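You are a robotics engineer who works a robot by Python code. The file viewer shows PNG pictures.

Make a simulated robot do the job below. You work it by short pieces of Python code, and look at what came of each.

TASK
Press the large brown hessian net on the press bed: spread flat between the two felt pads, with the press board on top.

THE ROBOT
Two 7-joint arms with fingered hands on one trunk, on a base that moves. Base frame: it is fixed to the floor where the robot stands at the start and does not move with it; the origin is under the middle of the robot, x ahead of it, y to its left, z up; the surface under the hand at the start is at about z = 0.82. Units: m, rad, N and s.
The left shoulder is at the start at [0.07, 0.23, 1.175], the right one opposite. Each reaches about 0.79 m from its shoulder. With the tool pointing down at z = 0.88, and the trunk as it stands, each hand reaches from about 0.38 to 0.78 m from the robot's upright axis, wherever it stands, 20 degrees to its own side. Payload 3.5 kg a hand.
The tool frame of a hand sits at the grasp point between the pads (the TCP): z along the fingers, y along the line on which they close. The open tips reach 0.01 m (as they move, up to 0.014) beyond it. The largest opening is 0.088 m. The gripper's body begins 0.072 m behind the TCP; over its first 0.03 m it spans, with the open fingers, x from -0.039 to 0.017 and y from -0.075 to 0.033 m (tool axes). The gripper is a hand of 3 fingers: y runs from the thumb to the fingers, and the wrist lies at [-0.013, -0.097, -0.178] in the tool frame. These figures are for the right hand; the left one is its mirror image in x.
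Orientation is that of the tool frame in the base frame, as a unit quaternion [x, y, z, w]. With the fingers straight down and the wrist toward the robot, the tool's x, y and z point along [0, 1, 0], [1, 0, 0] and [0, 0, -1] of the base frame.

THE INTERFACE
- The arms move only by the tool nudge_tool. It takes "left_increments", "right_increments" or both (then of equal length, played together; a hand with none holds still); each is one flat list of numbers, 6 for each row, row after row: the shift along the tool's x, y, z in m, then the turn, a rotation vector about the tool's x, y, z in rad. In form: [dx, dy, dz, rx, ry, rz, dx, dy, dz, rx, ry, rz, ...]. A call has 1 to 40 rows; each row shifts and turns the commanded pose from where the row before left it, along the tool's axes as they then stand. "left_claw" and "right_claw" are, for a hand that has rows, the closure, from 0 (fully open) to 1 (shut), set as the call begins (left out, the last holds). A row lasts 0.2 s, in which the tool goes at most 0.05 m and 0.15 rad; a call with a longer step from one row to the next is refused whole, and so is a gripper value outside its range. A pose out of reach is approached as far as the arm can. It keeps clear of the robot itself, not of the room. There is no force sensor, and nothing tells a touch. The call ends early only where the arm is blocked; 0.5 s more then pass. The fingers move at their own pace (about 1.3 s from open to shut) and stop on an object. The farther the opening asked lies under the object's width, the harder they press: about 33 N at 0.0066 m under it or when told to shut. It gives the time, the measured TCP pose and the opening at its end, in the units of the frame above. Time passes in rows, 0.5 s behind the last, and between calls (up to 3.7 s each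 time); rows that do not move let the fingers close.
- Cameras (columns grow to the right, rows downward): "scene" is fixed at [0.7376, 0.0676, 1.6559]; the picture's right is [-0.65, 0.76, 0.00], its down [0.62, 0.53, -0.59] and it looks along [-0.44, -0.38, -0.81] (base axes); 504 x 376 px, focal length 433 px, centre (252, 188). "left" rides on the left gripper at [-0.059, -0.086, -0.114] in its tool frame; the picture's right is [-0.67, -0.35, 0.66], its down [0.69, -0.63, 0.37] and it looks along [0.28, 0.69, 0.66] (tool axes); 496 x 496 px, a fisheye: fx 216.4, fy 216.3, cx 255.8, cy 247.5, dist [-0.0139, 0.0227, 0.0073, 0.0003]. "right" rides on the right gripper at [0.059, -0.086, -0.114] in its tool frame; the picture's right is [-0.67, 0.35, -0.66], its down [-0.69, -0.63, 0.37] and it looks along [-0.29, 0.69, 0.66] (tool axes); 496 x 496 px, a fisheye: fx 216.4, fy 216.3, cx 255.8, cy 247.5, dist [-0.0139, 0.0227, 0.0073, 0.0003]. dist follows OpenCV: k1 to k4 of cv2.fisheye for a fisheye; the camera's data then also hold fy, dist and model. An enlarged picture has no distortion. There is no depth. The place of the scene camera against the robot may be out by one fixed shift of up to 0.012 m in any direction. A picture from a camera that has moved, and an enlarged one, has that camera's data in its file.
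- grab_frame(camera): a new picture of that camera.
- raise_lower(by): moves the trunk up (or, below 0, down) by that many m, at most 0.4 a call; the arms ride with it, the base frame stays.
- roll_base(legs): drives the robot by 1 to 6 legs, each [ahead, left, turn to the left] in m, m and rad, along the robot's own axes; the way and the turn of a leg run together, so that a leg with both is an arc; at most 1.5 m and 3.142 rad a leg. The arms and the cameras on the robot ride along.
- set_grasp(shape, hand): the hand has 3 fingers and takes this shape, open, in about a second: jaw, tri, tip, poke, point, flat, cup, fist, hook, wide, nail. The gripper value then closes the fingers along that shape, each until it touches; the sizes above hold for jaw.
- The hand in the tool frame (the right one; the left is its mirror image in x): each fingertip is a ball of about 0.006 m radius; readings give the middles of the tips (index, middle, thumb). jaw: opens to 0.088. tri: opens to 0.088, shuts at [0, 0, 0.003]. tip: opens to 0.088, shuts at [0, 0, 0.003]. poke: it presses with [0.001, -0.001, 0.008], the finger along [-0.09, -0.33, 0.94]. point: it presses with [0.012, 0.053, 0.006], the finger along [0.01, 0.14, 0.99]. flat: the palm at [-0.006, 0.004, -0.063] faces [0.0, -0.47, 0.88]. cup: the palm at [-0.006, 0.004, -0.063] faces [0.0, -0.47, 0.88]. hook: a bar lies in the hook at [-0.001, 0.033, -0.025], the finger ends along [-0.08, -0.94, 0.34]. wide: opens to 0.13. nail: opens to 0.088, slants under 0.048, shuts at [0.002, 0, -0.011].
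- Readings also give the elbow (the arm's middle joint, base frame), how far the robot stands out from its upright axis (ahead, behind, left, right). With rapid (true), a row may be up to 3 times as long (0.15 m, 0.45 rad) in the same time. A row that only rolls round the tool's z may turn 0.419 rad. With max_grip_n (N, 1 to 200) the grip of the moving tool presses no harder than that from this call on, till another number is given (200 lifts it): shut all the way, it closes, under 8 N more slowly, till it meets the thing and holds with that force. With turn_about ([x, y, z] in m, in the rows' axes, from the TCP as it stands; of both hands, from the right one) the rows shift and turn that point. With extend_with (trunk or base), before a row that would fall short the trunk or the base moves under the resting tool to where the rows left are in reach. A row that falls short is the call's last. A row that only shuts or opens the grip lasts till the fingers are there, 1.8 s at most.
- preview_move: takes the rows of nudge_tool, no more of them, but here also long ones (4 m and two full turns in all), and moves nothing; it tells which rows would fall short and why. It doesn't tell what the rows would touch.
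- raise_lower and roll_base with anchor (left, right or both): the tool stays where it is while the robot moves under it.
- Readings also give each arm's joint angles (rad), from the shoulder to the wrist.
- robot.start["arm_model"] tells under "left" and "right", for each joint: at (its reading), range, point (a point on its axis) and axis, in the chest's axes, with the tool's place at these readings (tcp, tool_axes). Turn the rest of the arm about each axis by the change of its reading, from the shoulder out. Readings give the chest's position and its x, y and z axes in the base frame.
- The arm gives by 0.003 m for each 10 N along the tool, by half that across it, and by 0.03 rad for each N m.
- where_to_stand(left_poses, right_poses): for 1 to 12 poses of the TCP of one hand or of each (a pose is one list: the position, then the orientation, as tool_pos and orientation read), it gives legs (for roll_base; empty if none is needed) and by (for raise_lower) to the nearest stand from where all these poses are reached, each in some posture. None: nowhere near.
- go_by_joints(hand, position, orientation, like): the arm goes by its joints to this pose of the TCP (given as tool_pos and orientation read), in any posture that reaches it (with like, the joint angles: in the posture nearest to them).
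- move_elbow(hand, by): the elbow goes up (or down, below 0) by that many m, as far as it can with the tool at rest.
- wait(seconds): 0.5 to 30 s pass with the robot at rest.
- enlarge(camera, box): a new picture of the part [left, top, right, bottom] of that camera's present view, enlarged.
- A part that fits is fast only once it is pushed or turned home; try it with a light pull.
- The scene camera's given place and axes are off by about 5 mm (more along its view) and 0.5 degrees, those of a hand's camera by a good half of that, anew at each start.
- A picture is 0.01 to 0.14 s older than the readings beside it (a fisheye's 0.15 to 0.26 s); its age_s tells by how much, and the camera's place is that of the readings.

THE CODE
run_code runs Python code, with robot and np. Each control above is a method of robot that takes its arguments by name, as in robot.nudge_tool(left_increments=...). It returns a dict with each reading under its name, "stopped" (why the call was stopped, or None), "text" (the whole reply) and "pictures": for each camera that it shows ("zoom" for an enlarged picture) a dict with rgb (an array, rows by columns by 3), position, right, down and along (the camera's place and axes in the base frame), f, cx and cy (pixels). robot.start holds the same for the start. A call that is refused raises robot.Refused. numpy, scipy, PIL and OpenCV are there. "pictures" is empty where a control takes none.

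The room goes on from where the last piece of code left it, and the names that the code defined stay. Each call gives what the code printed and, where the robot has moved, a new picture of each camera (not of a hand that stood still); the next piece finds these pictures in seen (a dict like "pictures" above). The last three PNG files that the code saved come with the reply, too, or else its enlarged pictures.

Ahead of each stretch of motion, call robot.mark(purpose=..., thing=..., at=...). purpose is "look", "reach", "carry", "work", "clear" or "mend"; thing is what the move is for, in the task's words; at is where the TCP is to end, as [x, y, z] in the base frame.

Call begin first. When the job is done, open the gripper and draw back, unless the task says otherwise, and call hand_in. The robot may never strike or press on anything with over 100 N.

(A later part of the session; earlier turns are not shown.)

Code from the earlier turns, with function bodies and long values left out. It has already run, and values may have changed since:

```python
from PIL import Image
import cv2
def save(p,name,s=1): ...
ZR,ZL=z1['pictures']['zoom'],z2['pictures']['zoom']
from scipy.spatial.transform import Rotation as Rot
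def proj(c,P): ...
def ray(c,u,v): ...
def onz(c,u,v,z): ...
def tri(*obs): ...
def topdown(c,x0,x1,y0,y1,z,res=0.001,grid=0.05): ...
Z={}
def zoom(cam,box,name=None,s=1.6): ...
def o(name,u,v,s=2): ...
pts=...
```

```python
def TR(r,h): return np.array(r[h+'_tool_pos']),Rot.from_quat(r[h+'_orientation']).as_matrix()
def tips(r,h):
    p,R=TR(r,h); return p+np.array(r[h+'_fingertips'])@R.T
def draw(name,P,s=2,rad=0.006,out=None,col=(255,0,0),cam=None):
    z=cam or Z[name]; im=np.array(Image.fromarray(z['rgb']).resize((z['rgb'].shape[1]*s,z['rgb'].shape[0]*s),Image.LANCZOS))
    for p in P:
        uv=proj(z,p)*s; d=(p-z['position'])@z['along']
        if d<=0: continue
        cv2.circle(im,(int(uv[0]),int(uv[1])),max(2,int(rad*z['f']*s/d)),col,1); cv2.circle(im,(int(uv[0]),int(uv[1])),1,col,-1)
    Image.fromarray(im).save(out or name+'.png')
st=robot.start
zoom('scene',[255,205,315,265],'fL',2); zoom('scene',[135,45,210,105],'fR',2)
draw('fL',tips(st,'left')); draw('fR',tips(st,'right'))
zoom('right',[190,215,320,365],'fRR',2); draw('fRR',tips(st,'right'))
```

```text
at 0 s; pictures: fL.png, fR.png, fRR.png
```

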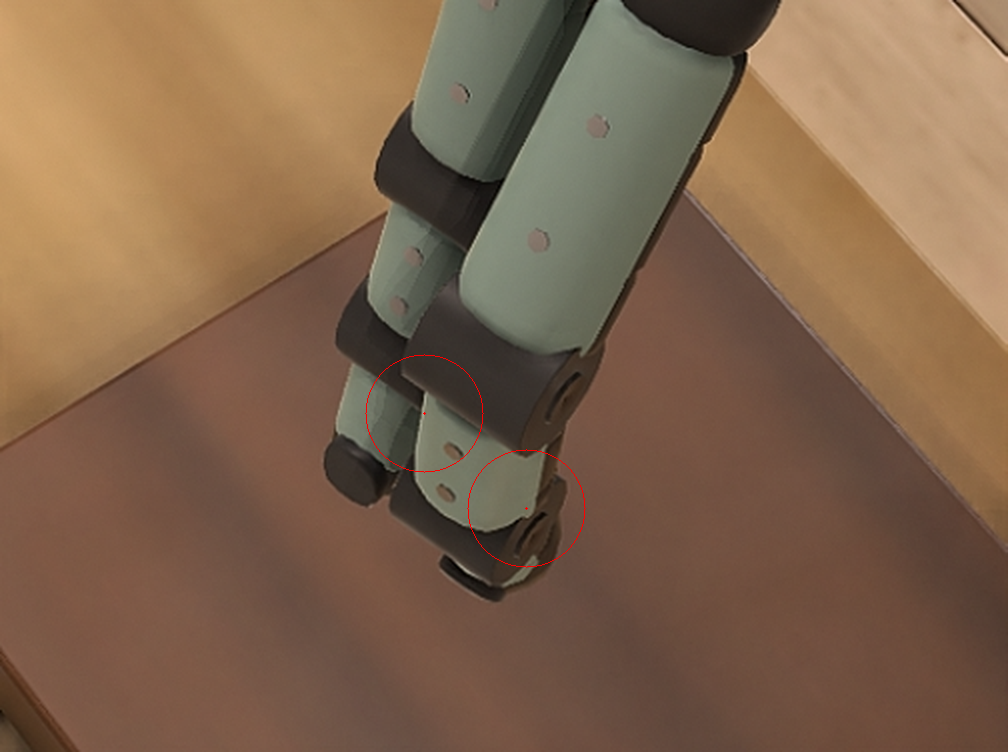

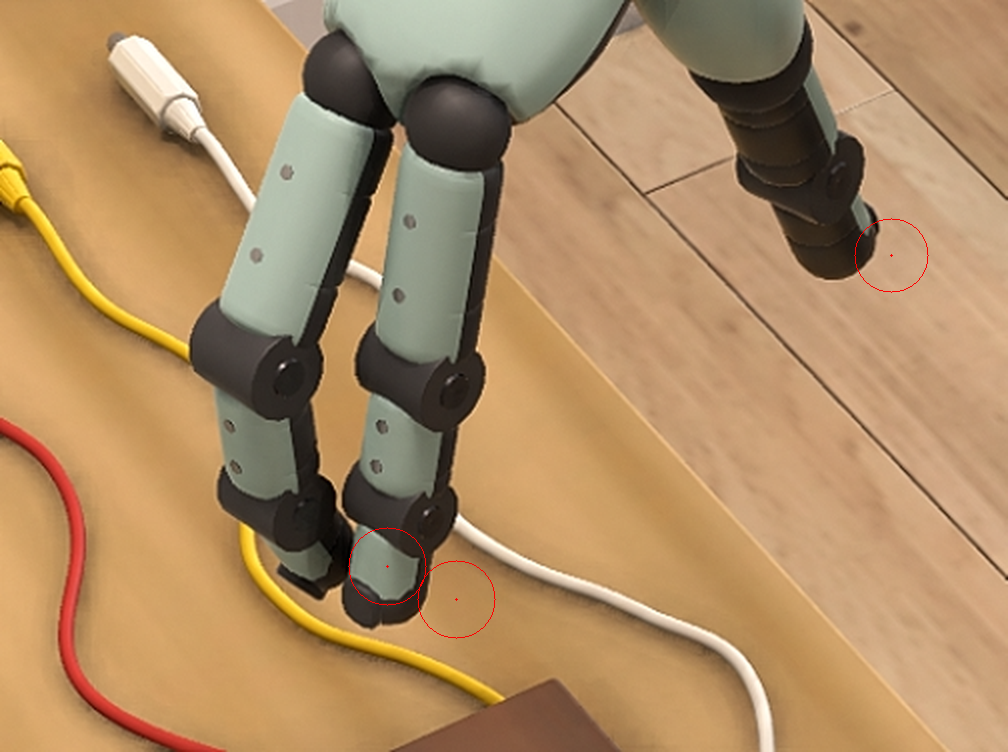

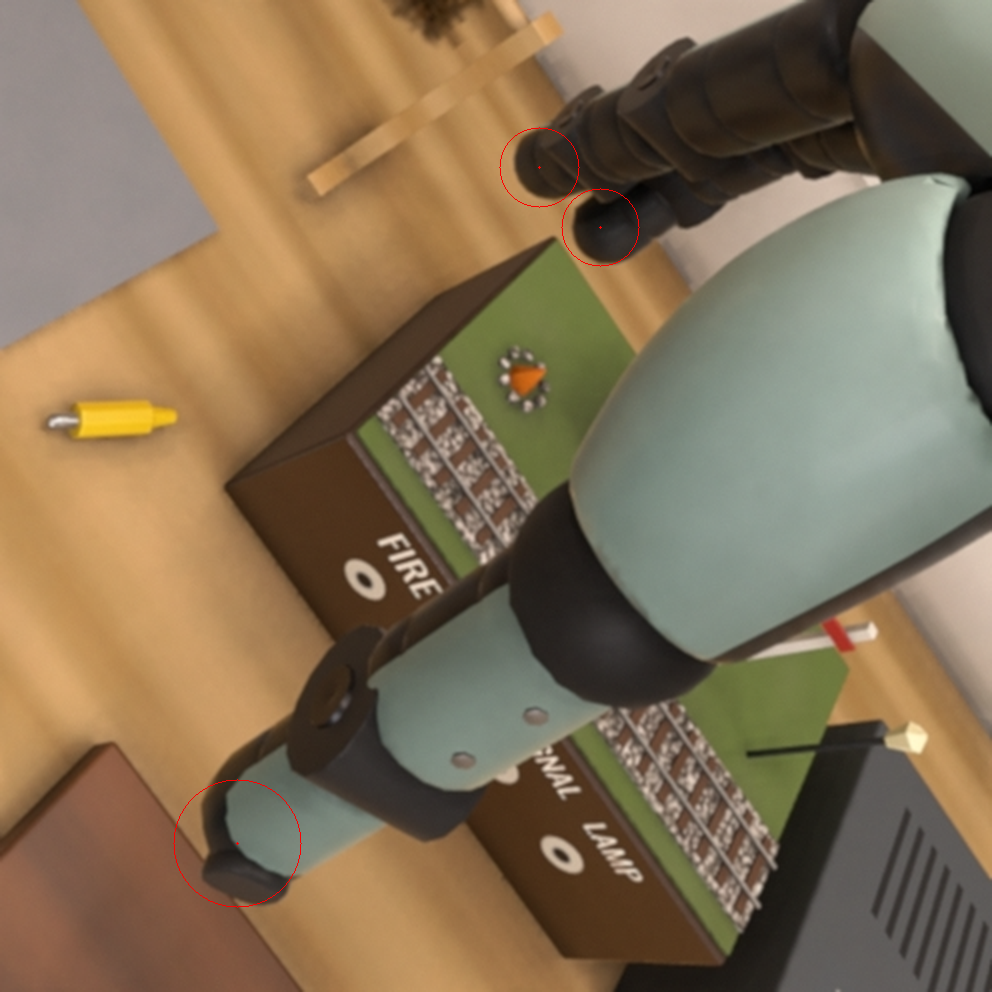

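```python
from scipy.optimize import least_squares
Z['ZR']=ZR
for k,c in [('padA','scene'),('padB','scene'),('bed','scene'),('board','scene'),('rackS','scene'),('fL','scene'),('fR','scene'),('R1','right'),('R2','right'),('ZR','right'),('fRR','right'),('L1','left'),('rackL','left')]: Z[k]['cam']=c
pts.update({
'brd_farL':[o('board',403,668),o('R2',639,54)],
'brd_nearL':[o('board',853,444),o('R2',322,381)],
'brd_nearR':[o('board',545,92),o('R2',635,758)],
'brd_farR':[o('board',113,286),o('R2',866,351)],
'wire':[o('board',940,421),o('R2',226,466)],
'hdl_L':[o('board',538,385),o('R2',598,290)],
'hdl_R':[o('board',392,212),o('R2',733,459)],
'postR':[o('rackS',331,75),o('rackL',738,203),o('ZR',675,557,1.6)],
'postL':[o('rackS',552,481),o('rackL',102,639),o('ZR',379,121,1.6)],
'footR_near':[o('rackS',519,221),o('rackL',721,560),o('fRR',319,183)],
'footL_near':[o('rackS',732,588),o('rackL',187,862)],
'bed_farL_bot':[o('bed',482,737)],
'table_corner':[o('bed',1003,451),o('L1',692,744)],
'dio':[o('fRR',225,487),o('rackS',630,0)][:1],
})
pts={k:v for k,v in pts.items() if len(v)>1}
ontable=['A_nearL','A_farL','A_farR','A_nearR','B_nearL','B_farL','B_farR','B_nearR','table_corner']
tl,tr=tips(st,'left'),tips(st,'right')
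known=[(tl[0],o('fL',372,452)),(tl[1],o('fL',488,550)),(tr[0],o('fR',388,590)),(tr[1],o('fR',315,560)),(tr[2],o('fR',832,238)),(tr[0],o('fRR',551,163)),(tr[1],o('fRR',610,228)),(tr[2],o('fRR',255,850))]
CAL={c:np.zeros(6) for c in ['scene','left','right']}
def fix(c,cal=None):
    cal=(cal or CAL)[c['cam']]
    B=np.stack([c['right'],c['down'],c['along']],1)
    B2=B@Rot.from_rotvec(cal[3:]).as_matrix()
    d=dict(c); d['position']=c['position']+B@cal[:3]; d['right'],d['down'],d['along']=B2.T
    return d
def bundle(pts,known,ontable,verbose=True):
    names=list(pts)
    x0=np.concatenate([CAL['scene'],CAL['left'],CAL['right'],[0.818]]+[tri(*[(fix(c),u,v) for c,u,v in pts[n]])[0] for n in names])
    def res(x):
        cal={'scene':x[:6],'left':x[6:12],'right':x[12:18]}; r=[]
        r+=list(x[:3]/0.008)+list(x[3:6]/0.007)
        for a in (6,12): r+=list(x[a:a+3]/0.0025)+list(x[a+3:a+6]/0.005)
        r.append((x[18]-0.82)/0.005)
        def e(P,ob,sig):
            c=fix(ob[0],cal); d=ray(c,ob[1],ob[2]); w=P-c['position']; return list((w-d*(w@d))/sig)
        for i,n in enumerate(names):
            P=x[19+3*i:22+3*i]
            for ob in pts[n]: r+=e(P,ob,0.0008)
            if n in ontable: r.append((P[2]-x[18]-(0.001 if n[0] in 'AB' else 0))/0.0004)
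        for P,ob in known: r+=e(P,ob,0.0012)
        return np.array(r)
    s=least_squares(res,x0,loss='soft_l1',x_scale=0.001); x=s.x
    out={n:x[19+3*i:22+3*i] for i,n in enumerate(names)}
    cov=np.linalg.inv(s.jac.T@s.jac)
    if verbose:
        print('cost',s.cost,'table',x[18],'+-',np.sqrt(cov[18,18])); print(x[:6],x[6:12],x[12:18],sep='\n')
        for n in names: print(n,out[n])
    return {'scene':x[:6],'left':x[6:12],'right':x[12:18]},x[18],out
CAL,ZT,W=bundle(pts,known,ontable)
```

```text
cost 27.58918689463012 table 0.8194216694440437 +- 0.0018203614125880828
[ 0.0046 -0.003   0.0167 -0.0017  0.002   0.004 ]
[ 0.0009  0.0029  0.0007  0.0006 -0.0044  0.0038]
[-0.001   0.     -0.004   0.0022 -0.0009 -0.0006]
A_nearL [ 0.4919 -0.0903  0.8204]
A_farL [ 0.618  -0.116   0.8203]
A_farR [ 0.5855 -0.272   0.8203]
A_nearR [ 0.4601 -0.2453  0.8204]
B_nearL [ 0.4513 -0.2825  0.8204]
B_farL [ 0.5736 -0.3247  0.8205]
B_farR [ 0.5218 -0.4745  0.8204]
B_nearR [ 0.4008 -0.4329  0.8205]
bed_farR [ 0.4184 -0.241   0.8381]
bed_farL [ 0.4633 -0.0688  0.8392]
bed_nearL [ 0.3222 -0.0307  0.84  ]
brd_farL [ 0.3493 -0.5433  0.8315]
brd_nearL [ 0.2252 -0.5114  0.8311]
brd_nearR [ 0.1855 -0.6643  0.8307]
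brd_farR [ 0.3102 -0.6955  0.8325]
wire [ 0.201  -0.5042  0.8248]
hdl_L [ 0.2763 -0.5662  0.8558]
hdl_R [ 0.2574 -0.641   0.854 ]
postR [ 0.5933 -0.5002  0.95  ]
postL [ 0.6377 -0.3355  0.9479]
footR_near [ 0.5654 -0.4926  0.8307]
footL_near [ 0.6087 -0.3263  0.8318]
table_corner [ 0.2937 -0.0015  0.8195]
at 0 s; pictures: none, as the robot has not moved
```

```python
ur=W['postL']-W['postR']; ur[2]=0; ur/=np.linalg.norm(ur); nr=np.array([ur[1],-ur[0],0]); C=(W['postL']+W['postR'])/2
print(ur,nr,C,np.degrees(np.arctan2(nr[1],nr[0])))
def planeview(c,O,a,b,ra,rb,res=0.00025,grid=0.01):
    A=np.arange(ra[0],ra[1],res); B=np.arange(rb[0],rb[1],res)
    BB,AA=np.meshgrid(B,A,indexing='ij')
    uv=(proj(c,O+AA[...,None]*a+BB[...,None]*b)-0.5).astype(np.float32)
    im=cv2.remap(np.ascontiguousarray(c['rgb']),uv[...,0],uv[...,1],cv2.INTER_CUBIC); ov=im.copy()
    if grid:
        for t in np.arange(np.ceil(ra[0]/grid)*grid,ra[1],grid):
            q=int(round((t-ra[0])/res)); cv2.line(ov,(q,0),(q,im.shape[0]),(0,255,255),1)
            for I in (im,ov): cv2.putText(I,f'{t*1000:.0f}',(q+2,10),0,0.35,(255,255,255),1)
        for t in np.arange(np.ceil(rb[0]/grid)*grid,rb[1],grid):
            q=int(round((t-rb[0])/res)); cv2.line(ov,(0,q),(im.shape[1],q),(0,255,255),1)
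            for I in (im,ov): cv2.putText(I,f'{t*1000:.0f}',(0,q-2),0,0.35,(255,255,255),1)
    return cv2.addWeighted(im,0.75,ov,0.25,0)
up=np.array([0,0,1.])
save(planeview(fix(Z['ZR']),C-nr*0.007,-ur,-up,(-0.11,0.11),(-0.02,0.13)),'a.png')
save(planeview(fix(Z['rackL']),C-nr*0.007,-ur,-up,(-0.11,0.11),(-0.02,0.13)),'b.png')
save(planeview(fix(Z['rackS']),C-up*0.008,-ur,-nr,(-0.11,0.17),(-0.04,0.04)),'c.png')
```

```text
[0.2605 0.9655 0.    ] [ 0.9655 -0.2605  0.    ] [ 0.6155 -0.4179  0.949 ] -15.101352145743077
at 0 s; pictures: a.png, b.png, c.png
```

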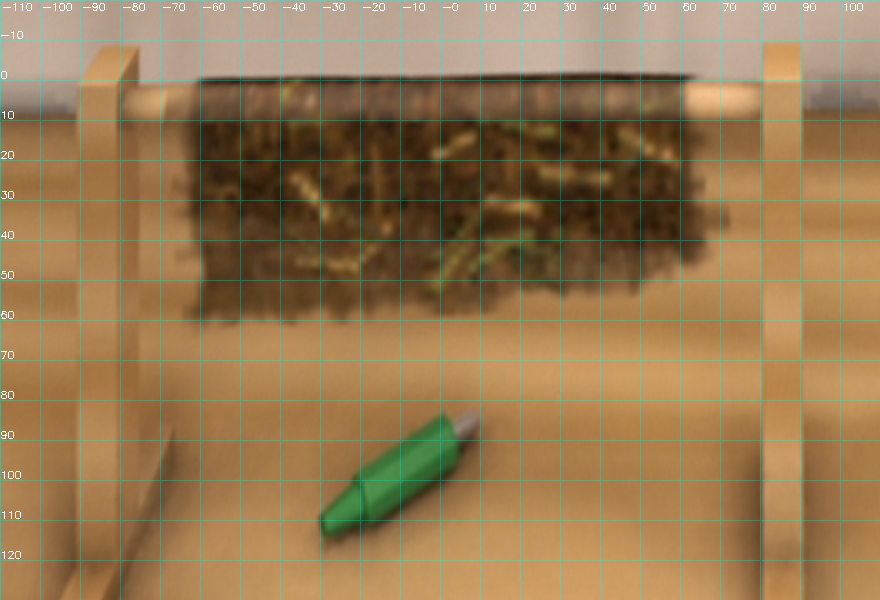

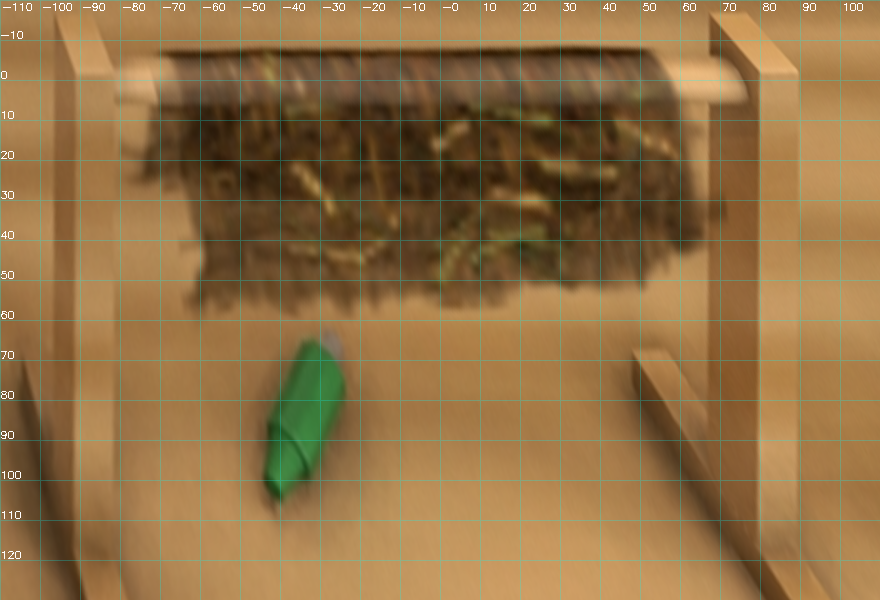

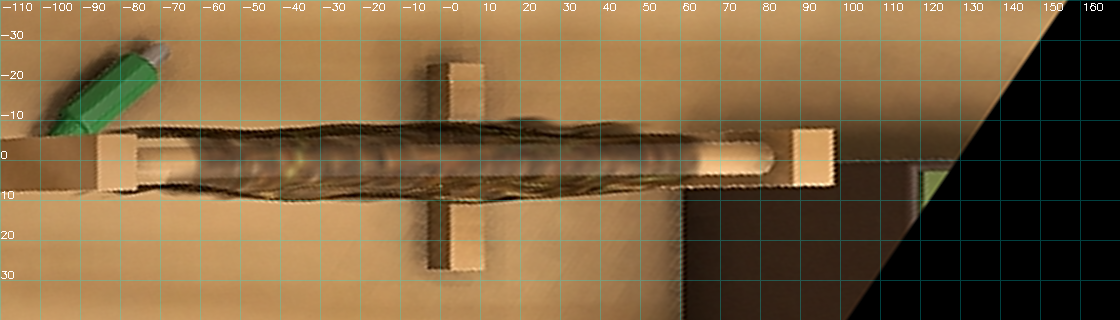

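```python
zoom('right',[290,370,430,490],'o1',1.6); zoom('left',[125,420,250,496],'o2',1.6); zoom('right',[320,165,440,280],'o3',1.6)
```

```text
at 0 s; pictures: o1.png, o2.png, o3.png
```

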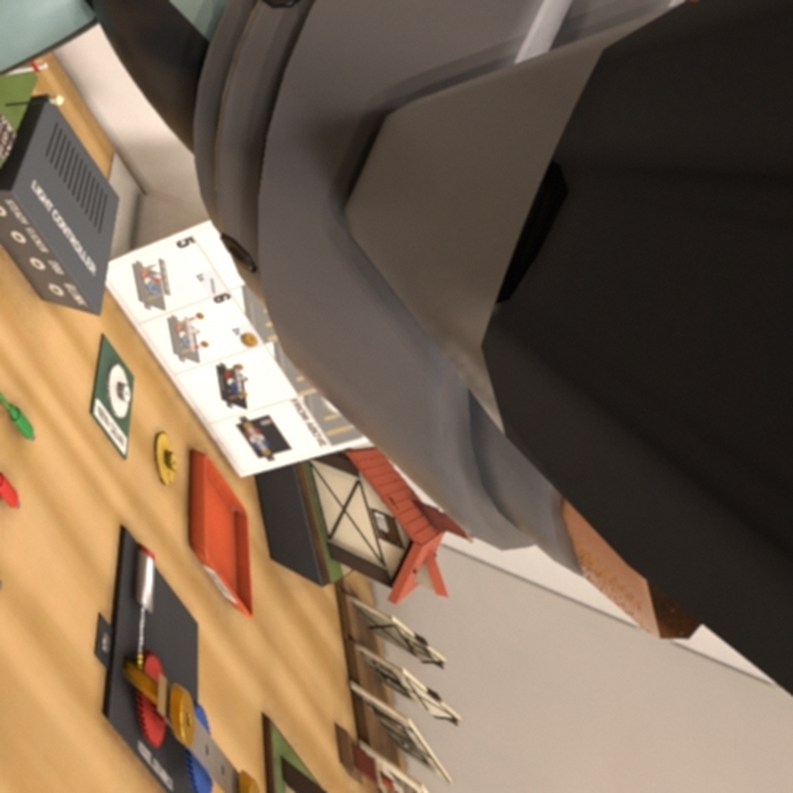

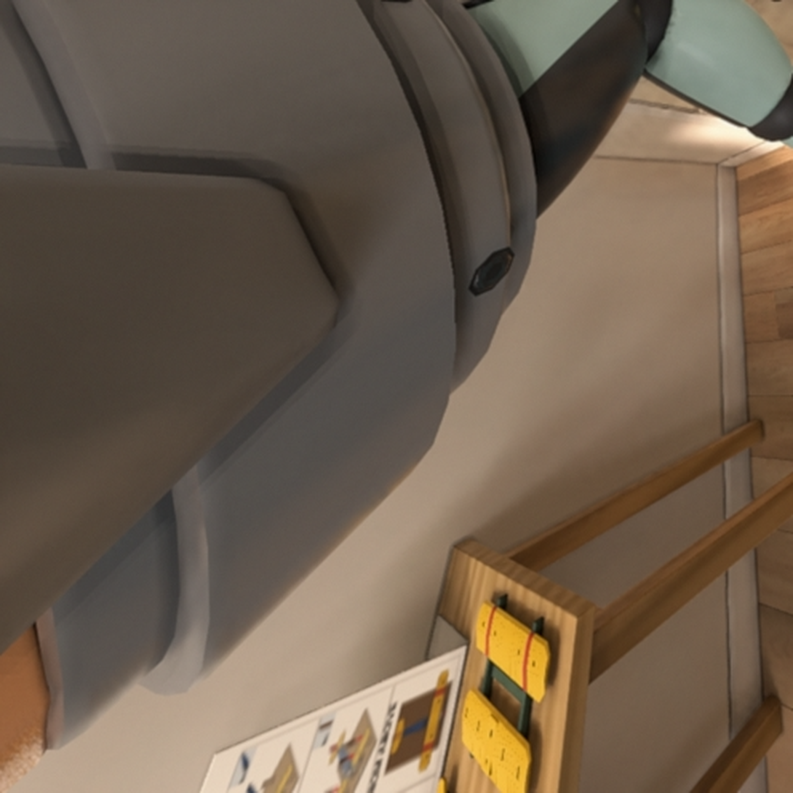

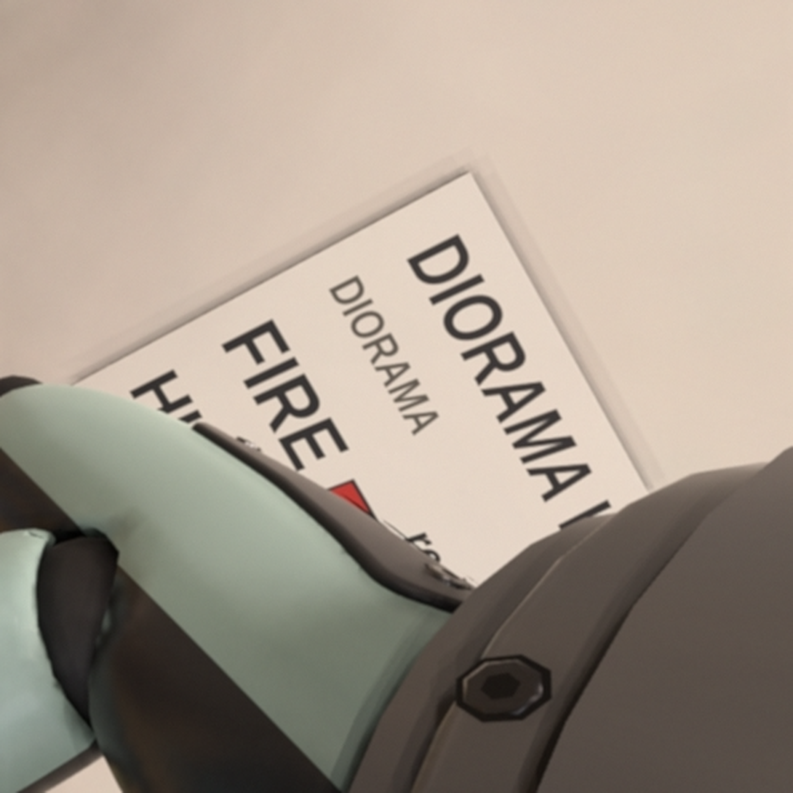

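```python
from scipy.spatial.transform import Slerp
R0=np.array([[0,1,0],[1,0,0],[0,0,-1.]]).T
def ori(yaw,pitch=0,roll=0):
    # yaw about world z (deg); pitch>0: fingers lean forward (away from the wrist); roll about tool y
    return Rot.from_euler('z',yaw,degrees=True).as_matrix()@R0@Rot.from_euler('x',-pitch,degrees=True).as_matrix()@Rot.from_euler('y',roll,degrees=True).as_matrix()
def quat(R): return [float(v) for v in Rot.from_matrix(R).as_quat()]
last=dict(st)
CMD={h:TR(st,h) for h in ('left','right')}
def rows_from(p,R,poses):
    out=[]
    for q,Q in poses:
        out+=list(R.T@(q-p))+list(Rot.from_matrix(R.T@Q).as_rotvec()); p,R=q,Q
    return [float(v) for v in out]
def seg(p,R,q,Q,step=0.04,astep=0.13,n=None):
    q=np.array(q,float); ang=Rot.from_matrix(R.T@Q).magnitude()
    n=n or max(1,int(np.ceil(max(np.linalg.norm(q-p)/step,ang/astep))))
    rv=Rot.from_matrix(R.T@Q).as_rotvec()
    return [(p+(q-p)*t,R@Rot.from_rotvec(rv*t).as_matrix()) for t in np.arange(1,n+1)/n]
def prev(h,way):
    p,R=CMD[h]; poses=[]
    for q,Q in way:
        poses+=seg(p,R,q,Q,step=0.1,astep=0.4); p,R=poses[-1]
    r=robot.preview_move(**{h+'_increments':rows_from(*CMD[h],poses)}); return r['text']
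bedC=(W['bed_farR']+W['bed_nearL'])/2; YB=-14.9
nb=np.array([np.cos(np.radians(YB)),np.sin(np.radians(YB)),0]); ub=np.array([-nb[1],nb[0],0])
print(bedC, ori(0,20)[:,2])
for h in ('left','right'):
    print(h,'padA drag',prev(h,[([0.495,-0.172,0.83],ori(-12)),([0.495,-0.172,0.88],ori(-12)),(bedC-0.05*nb+up*0.03,ori(-15)),(bedC-0.05*nb+up*0.01,ori(-15))]))
print('net',prev('right',[([0.6155,-0.418,0.96],ori(-15)),([0.6155,-0.418,1.04],ori(-15)),(bedC+up*0.08,ori(-15)),(bedC+up*0.01,ori(-15))]))
print('board',prev('right',[([0.267,-0.604,0.85],ori(-15)),([0.267,-0.604,0.92],ori(-15)),(bedC+up*0.08,ori(-15)),(bedC+up*0.03,ori(-15))]))
```

```text
[ 0.3703 -0.1358  0.839 ] [ 0.342   0.     -0.9397]
left padA drag every row is in reach
left fingertips at the last pose, as now bent (base frame): [[0.368, -0.14, 0.848], [0.372, -0.127, 0.847], [0.274, -0.11, 0.849]]
right padA drag every row is in reach
right fingertips at the last pose, as now bent (base frame): [[0.37, -0.13, 0.849], [0.368, -0.144, 0.848], [0.273, -0.109, 0.85]]
net every row is in reach
right fingertips at the last pose, as now bent (base frame): [[0.419, -0.142, 0.85], [0.416, -0.156, 0.849], [0.322, -0.122, 0.85]]
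board right hand would fall short: row 7, 8, 9, 10 (row 7: joint 1, 4 at its end (1 is at the shoulder); short by 0.068 m and 0.0 rad; another posture of the arm reaches the last pose; with extend_with the robot looks for a place from which the rows are in reach)
right fingertips at the last pose, as now bent (base frame): [[0.419, -0.142, 0.869], [0.416, -0.156, 0.868], [0.322, -0.122, 0.87]]
at 0 s; pictures: scene
```

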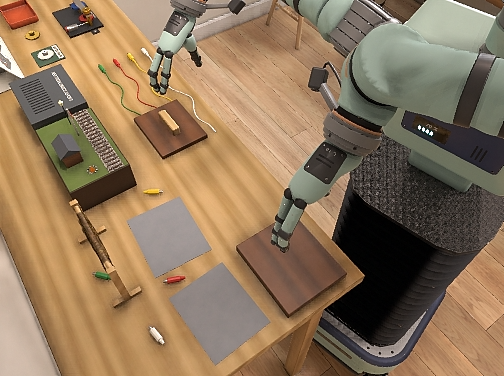

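```python
from scipy.interpolate import PchipInterpolator
def path(h,way,step=0.04,astep=0.12,n=None,ease=True):
    """smooth path through waypoints [(pos,R)], from the commanded pose"""
    p0,Rs=CMD[h]; P=np.array([p0]+[np.array(w[0],float) for w in way]); Rl=[Rs]+[w[1] for w in way]
    d=[max(np.linalg.norm(P[i+1]-P[i])/step,Rot.from_matrix(Rl[i].T@Rl[i+1]).magnitude()/astep,1e-6) for i in range(len(way))]
    s=np.concatenate([[0],np.cumsum(d)]); f=PchipInterpolator(s,P); sl=Slerp(s,Rot.from_matrix(np.array(Rl)))
    N=n or max(1,int(np.ceil(s[-1]+(1.5 if ease and s[-1]>1.5 else 0))))
    while True:
        w=np.ones(N)
        if ease and N>=4: w[0]=0.5; w[-1]=0.35; w[-2]=0.75
        t=np.minimum(np.cumsum(w)/w.sum()*s[-1],s[-1])
        poses=[(f(x),sl(x).as_matrix()) for x in t]
        r=np.array(rows_from(p0,Rs,poses)).reshape(-1,6)
        if np.linalg.norm(r[:,:3],axis=1).max()<0.0495 and np.linalg.norm(r[:,3:],axis=1).max()<0.148: return poses
        N+=1
def report(r,hs):
    print('t',r['time'],'stopped',r['stopped'],'chest',r['chest position'])
    for h in hs:
        p,R=TR(r,h); print(h,'pos',p,'err',p-CMD[h][0],'rot err',Rot.from_matrix(R@CMD[h][1].T).as_rotvec(),'w',r[h+'_gripper_width']); print('  tips tool',r[h+'_fingertips'],'\n  tips',tips(r,h).round(4).tolist(),'\n  q',r[h+'_joint angles'],'elbow',r[h+'_elbow'])
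def run(left=None,right=None,**kw):
    global last
    D={h:v for h,v in (('left',left),('right',right)) if v}
    N=max(len(v) for v in D.values()); a={}
    for h,v in D.items():
        v=v+[v[-1]]*(N-len(v)); a[h+'_increments']=rows_from(*CMD[h],v)
    r=robot.nudge_tool(**a,**kw); last=r
    for h,v in D.items(): CMD[h]=v[-1]
    report(r,D)
    if r['stopped']: print(r['text'])
    return r
def hold(h,n=1): return [CMD[h]]*n
def zoom(cam,box,name=None,s=2):
    z=robot.enlarge(camera=cam,box=[int(b) for b in box])['pictures']['zoom']; z['cam']=cam
    if name: save(z,name+'.png',s); Z[name]=z
    return z
def look(cam,P,size,name,s=2):
    """enlarge about world point P, size in m"""
    c=robot.grab_frame(camera=cam)['pictures'][cam]; c['cam']=cam; c=fix(c)
    P=np.array(P,float); uv=proj(c,P); hw=max(size/2/np.linalg.norm(P-c['position'])*c['f'],20)
    H,Wd=c['rgb'].shape[:2]; ax=1.33 if cam=='scene' else 1
    b=[max(0,uv[0]-hw*ax),max(0,uv[1]-hw),min(Wd,uv[0]+hw*ax),min(H,uv[1]+hw)]
    return zoom(cam,b,name,s)
def dirs(yaw):
    n=np.array([np.cos(np.radians(yaw)),np.sin(np.radians(yaw)),0]); return n,np.array([-n[1],n[0],0])
CMD={'left':(np.array(st['left_tool_pos']),TR(st,'left')[1]),'right':(np.array(st['right_tool_pos']),TR(st,'right')[1])}
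YA=-11.5; nA,uA=dirs(YA); eA=(W['A_nearL']+W['A_nearR'])/2
gA=eA+0.030*nA; gA[2]=0.85
robot.mark(purpose='reach',thing='first felt pad',at=[float(v) for v in gA])
r=run(left=path('left',[(gA+up*0.08,ori(YA)),(gA,ori(YA))]),left_claw=0.6)
look('left',gA-up*0.02,0.16,'a'); look('right',gA-up*0.02,0.16,'b'); look('scene',gA-up*0.02,0.16,'c')
```

```text
t 3.3 stopped None chest [0.0162, -0.0034, 1.1459]
left pos [ 0.5065 -0.1741  0.8537] err [ 0.0011 -0.0003  0.0037] rot err [-0.0003 -0.0028  0.0038] w 0.0329
  tips tool [[-0.0049, 0.0236, 0.0041], [0.0088, 0.0237, 0.0025], [0.0001, -0.0238, 0.0033]] 
  tips [[0.5287, -0.1835, 0.8497], [0.5315, -0.1701, 0.8513], [0.4832, -0.1693, 0.8503]] 
  q [1.862, 0.035, -1.812, 1.196, -2.365, 1.159, -1.803] elbow [0.3513, 0.1098, 1.1624]
at 3 s; pictures: scene, left, a.png, b.png, c.png
```

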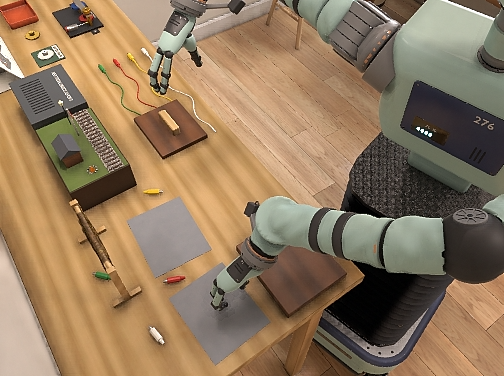

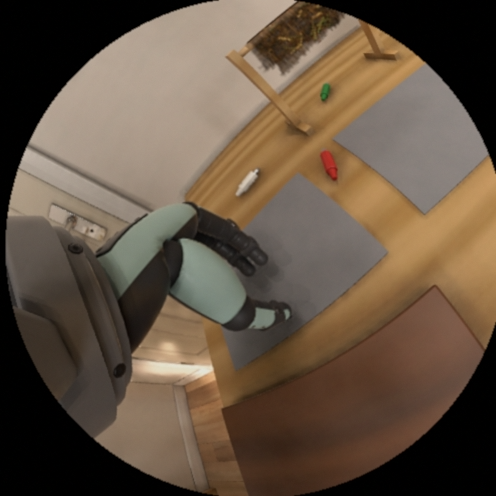

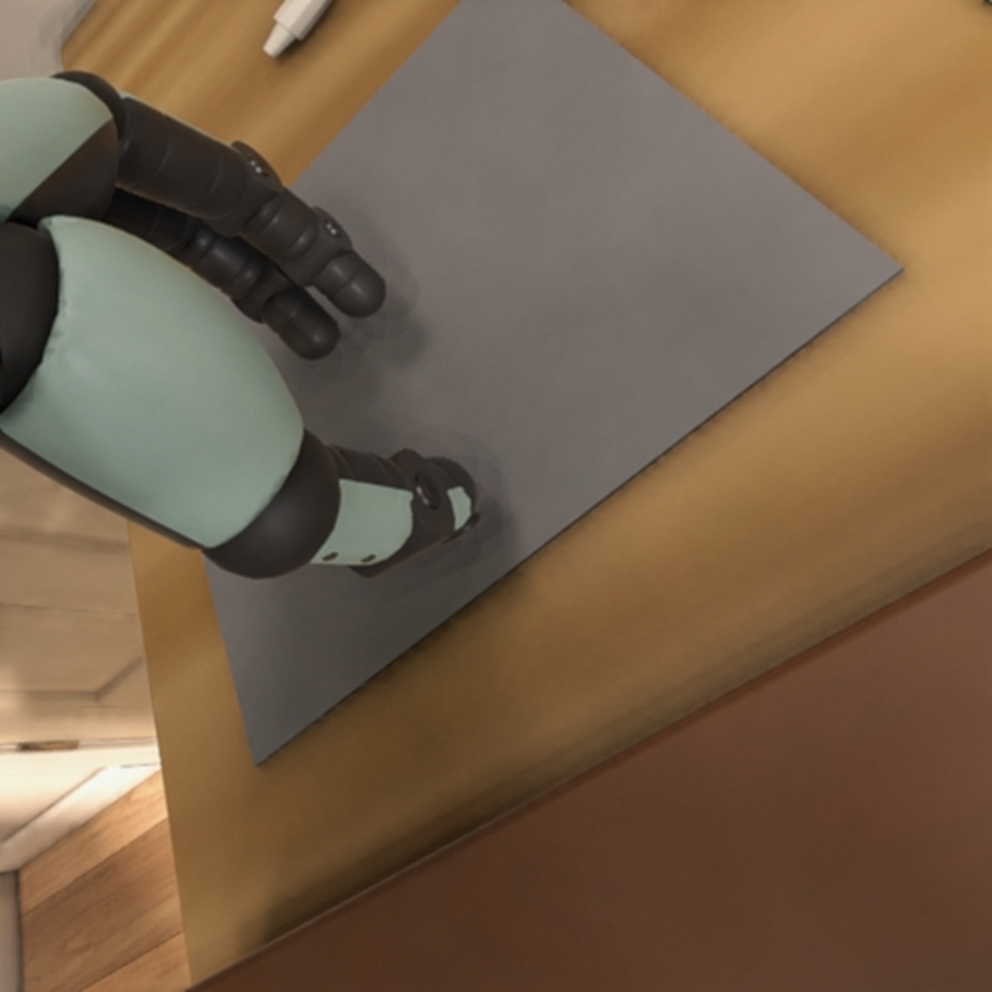

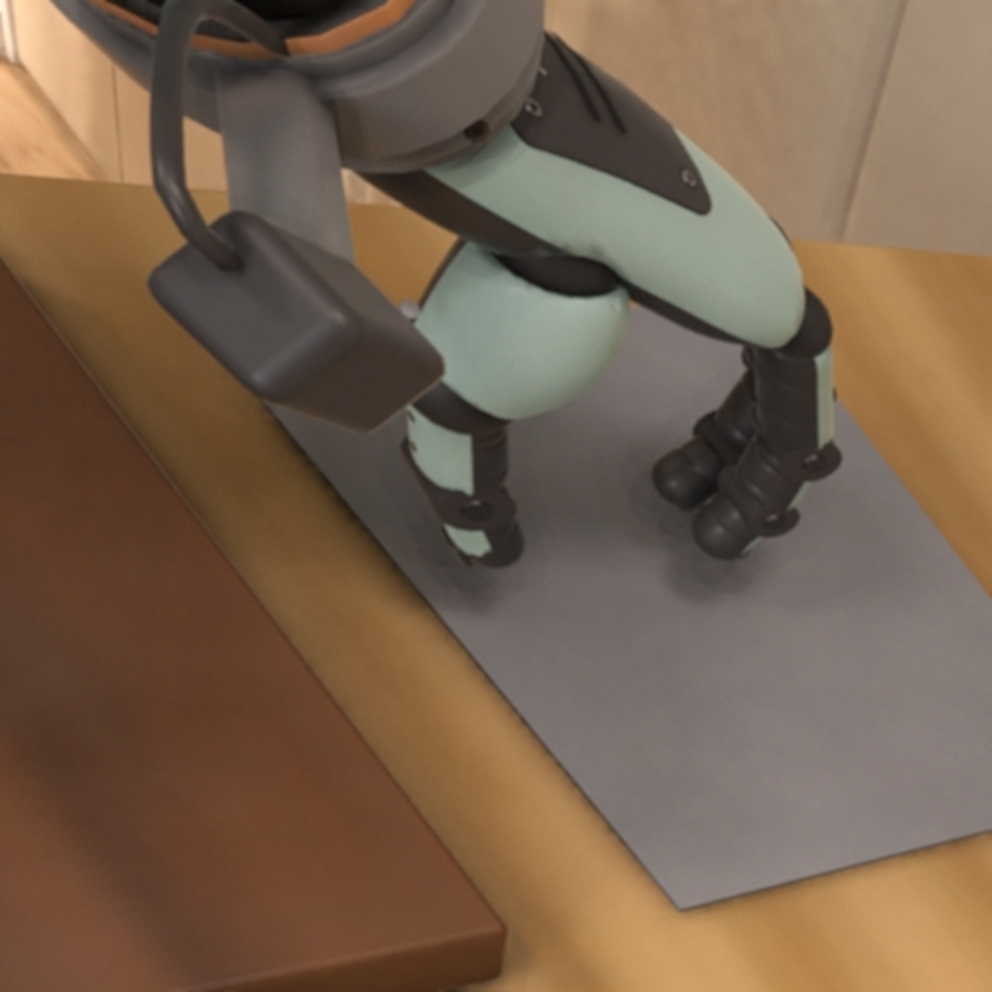

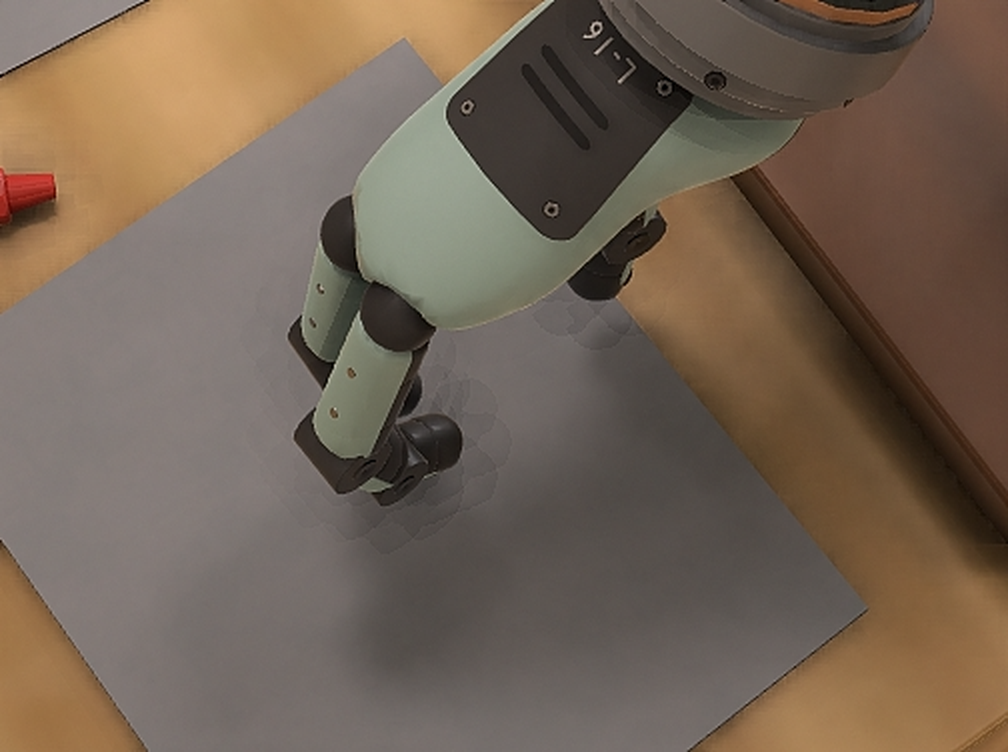

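```python
for k in 'abc': Z[k+'1']=Z[k]
pts['A_nearR'].append(o('a1',904,268)); pts['A_nearL'].append(o('a1',257,765))
t=tips(last,'left')
known+= [(t[0],o('a1',354,286)),(t[1],o('a1',312,330)),(t[0],o('b1',722,530)),(t[1],o('b1',680,480)),(t[2],o('b1',497,540)),(t[1],o('c1',437,440)),(t[2],o('c1',596,274))]
zoom('left',[310,90,460,310],'a2')
for k in ['a1','b1','c1']:
    print(k,proj(fix(Z[k]),t)*2)
print(proj(fix(Z['a2']),np.array([W[k] for k in ['B_nearL','B_farL','bed_farR','A_nearR']]))*2)
zoom('left',[220,0,400,140],'a3')
```

```text
a1 [[355.2383 291.219 ]
 [307.4935 331.3645]
 [432.7106 492.6498]]
b1 [[725.1874 521.2881]
 [687.1765 466.6249]
 [491.1823 521.0485]]
c1 [[388.6593 396.8645]
 [428.3803 446.2079]
 [591.5059 274.9847]]
[[552.3566 751.4811]
 [326.8149 606.5643]
 [594.7869 914.4184]
 [438.9157 834.7921]]
at 3 s; pictures: a2.png, a3.png
```

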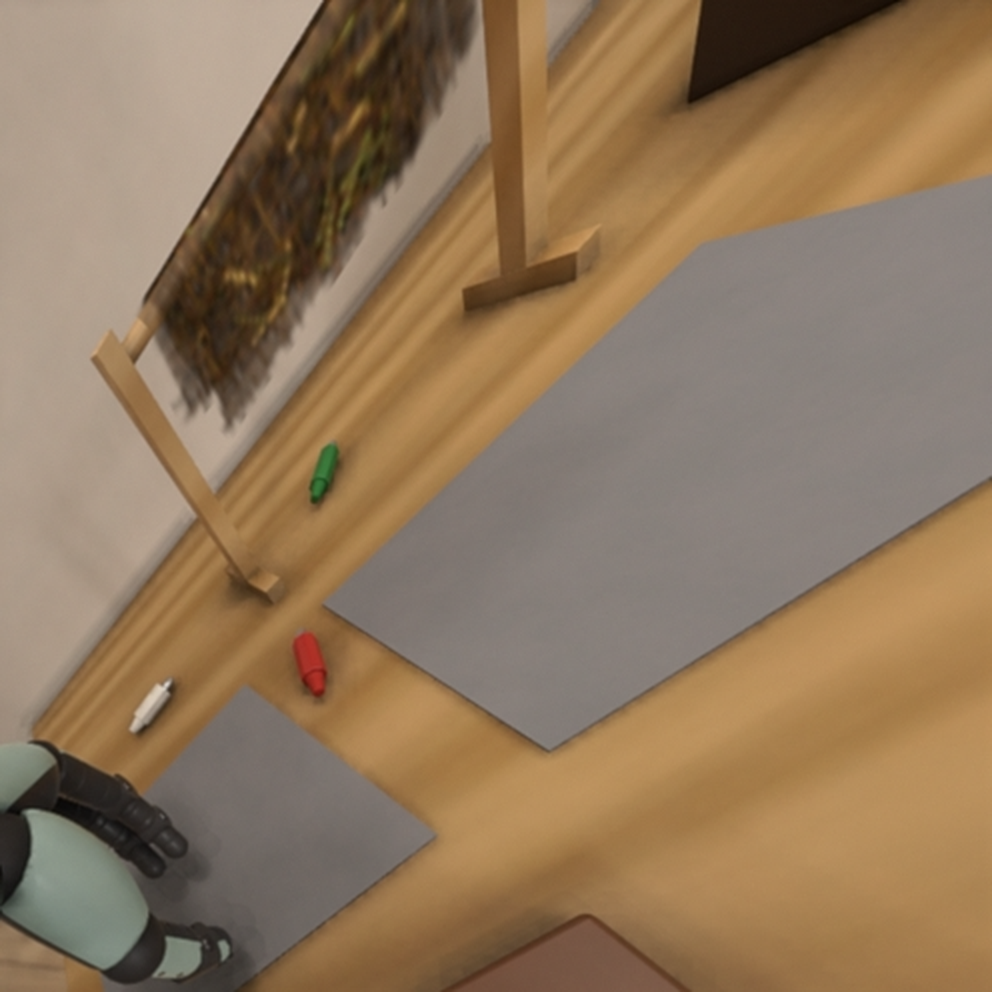

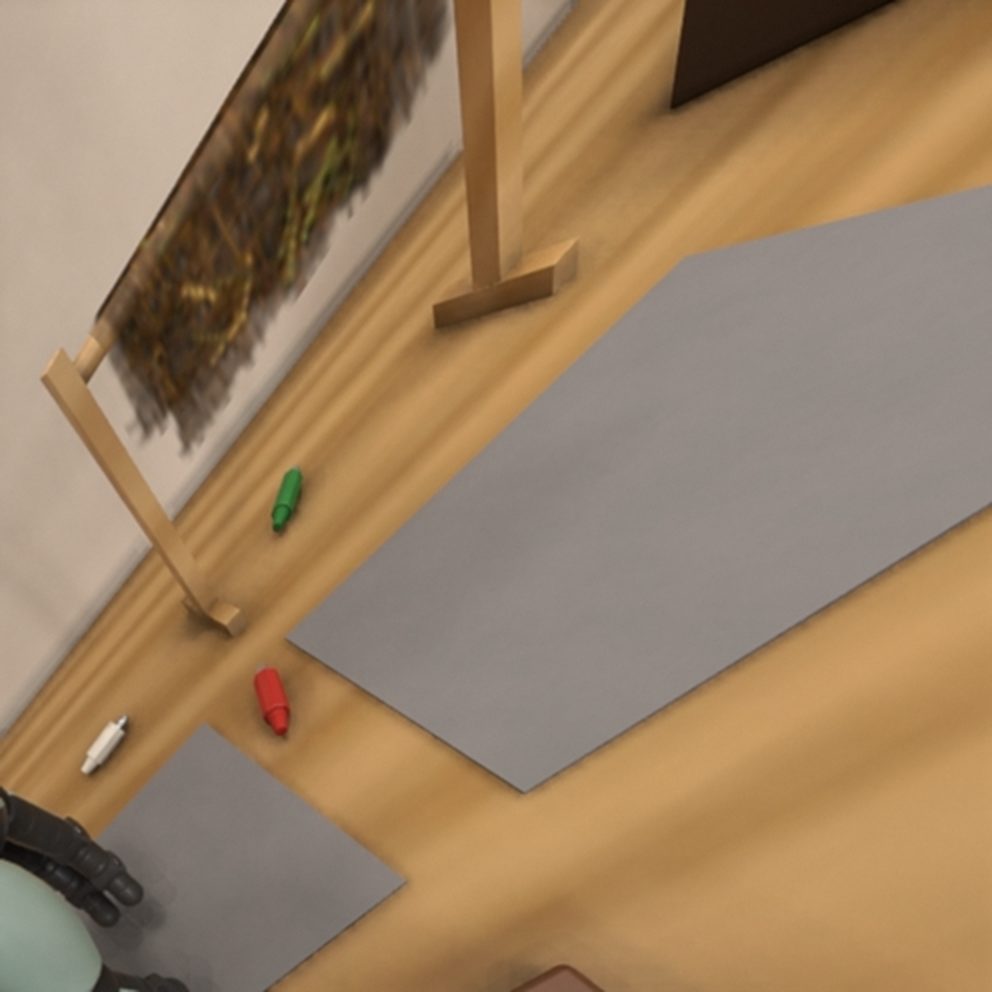

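```python
pts['B_nearL'].append(o('a2',550,751)); pts['B_farL'].append(o('a2',324,605)); pts['B_farR'].append(o('a2',702,242)); pts['A_farR'].append(o('a2',246,686)); pts['bed_farR'].append(o('a2',587,912)); pts['postL'].append(o('a2',101,344))
pts['bed_farR'].append(o('b1',504,928))
CAL,ZT,W=bundle(pts,known,ontable)
g=gA.copy(); g[2]=ZT+0.001+0.009-0.001
robot.mark(purpose='reach',thing='first felt pad',at=[float(v) for v in g])
r=run(left=path('left',[(g,ori(YA))],n=4))
look('right',g,0.08,'b')
```

```text
cost 37.554056840332855 table 0.8223337981927455 +- 0.0009189576742248409
[ 0.0046 -0.0033  0.0179 -0.0022  0.0017  0.0047]
[ 0.0009  0.0029  0.0016  0.0018 -0.0053  0.0025]
[-0.0009 -0.0002 -0.004   0.0065 -0.0001  0.0014]
A_nearL [ 0.4927 -0.0896  0.8234]
A_farL [ 0.6183 -0.1157  0.8233]
A_farR [ 0.5862 -0.2709  0.8233]
A_nearR [ 0.4607 -0.2446  0.8233]
B_nearL [ 0.4522 -0.2815  0.8233]
B_farL [ 0.574  -0.3234  0.8233]
B_farR [ 0.5225 -0.4728  0.8235]
B_nearR [ 0.4019 -0.4313  0.8233]
bed_farR [ 0.4198 -0.24    0.8409]
bed_farL [ 0.4642 -0.0691  0.8411]
bed_nearL [ 0.3237 -0.0312  0.8416]
brd_farL [ 0.3505 -0.5414  0.8338]
brd_nearL [ 0.227  -0.5096  0.8334]
brd_nearR [ 0.188  -0.6608  0.8339]
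brd_farR [ 0.3117 -0.6924  0.8352]
wire [ 0.203  -0.5024  0.8271]
hdl_L [ 0.2779 -0.5641  0.858 ]
hdl_R [ 0.2591 -0.6383  0.8565]
postR [ 0.5935 -0.4986  0.952 ]
postL [ 0.6377 -0.3341  0.9514]
footR_near [ 0.5659 -0.4908  0.8335]
footL_near [ 0.6089 -0.3253  0.8343]
table_corner [ 0.2957 -0.0022  0.8224]
t 4.3 stopped None chest [0.0162, -0.0034, 1.1459]
left pos [ 0.5057 -0.1736  0.833 ] err [0.0003 0.0002 0.0017] rot err [-0.0003 -0.0028  0.0038] w 0.0329
  tips tool [[-0.0049, 0.0236, 0.0041], [0.0088, 0.0237, 0.0025], [0.0001, -0.0238, 0.0033]] 
  tips [[0.5279, -0.183, 0.829], [0.5307, -0.1696, 0.8306], [0.4824, -0.1688, 0.8296]] 
  q [1.822, 0.01, -1.834, 1.161, -2.386, 1.134, -1.784] elbow [0.3506, 0.1087, 1.15]
at 4 s; pictures: scene, left, b.png
```

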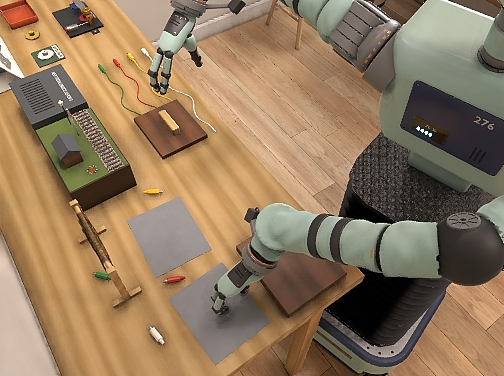

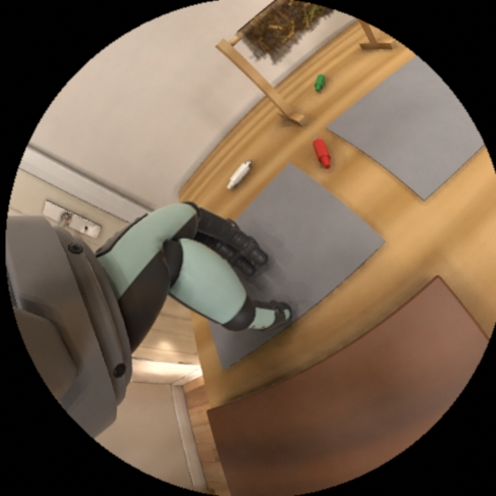

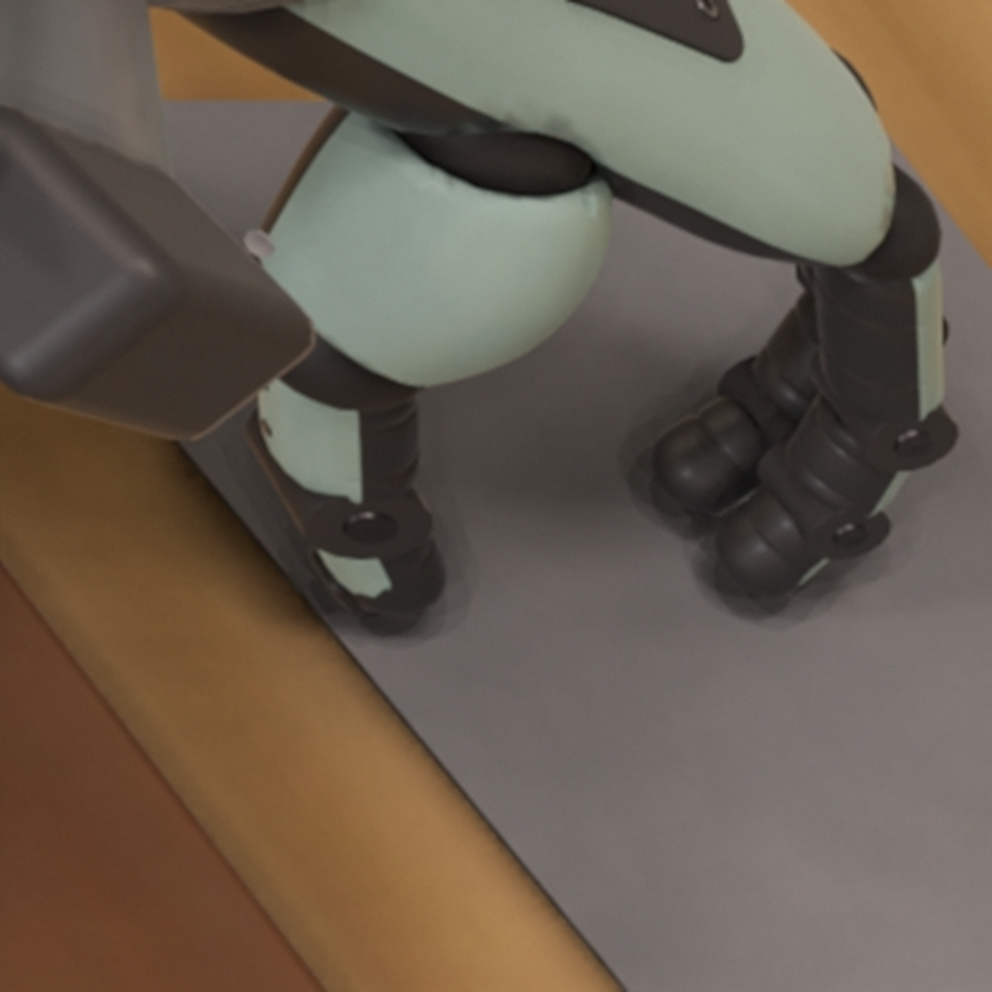

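```python
g=CMD['left'][0]-up*0.003
r=run(left=path('left',[(g,ori(YA))],n=1))
look('right',g,0.08,'b')
```

```text
t 5.0 stopped None chest [0.0161, -0.0035, 1.1459]
left pos [ 0.5059 -0.173   0.8308] err [0.0005 0.0008 0.0025] rot err [-0.0003 -0.0028  0.0038] w 0.0329
  tips tool [[-0.0049, 0.0236, 0.0041], [0.0088, 0.0237, 0.0025], [0.0001, -0.0238, 0.0033]] 
  tips [[0.5281, -0.1824, 0.8268], [0.5309, -0.169, 0.8284], [0.4826, -0.1682, 0.8274]] 
  q [1.819, 0.005, -1.836, 1.157, -2.388, 1.133, -1.78] elbow [0.3491, 0.1066, 1.1464]
at 5 s; pictures: scene, b.png
```

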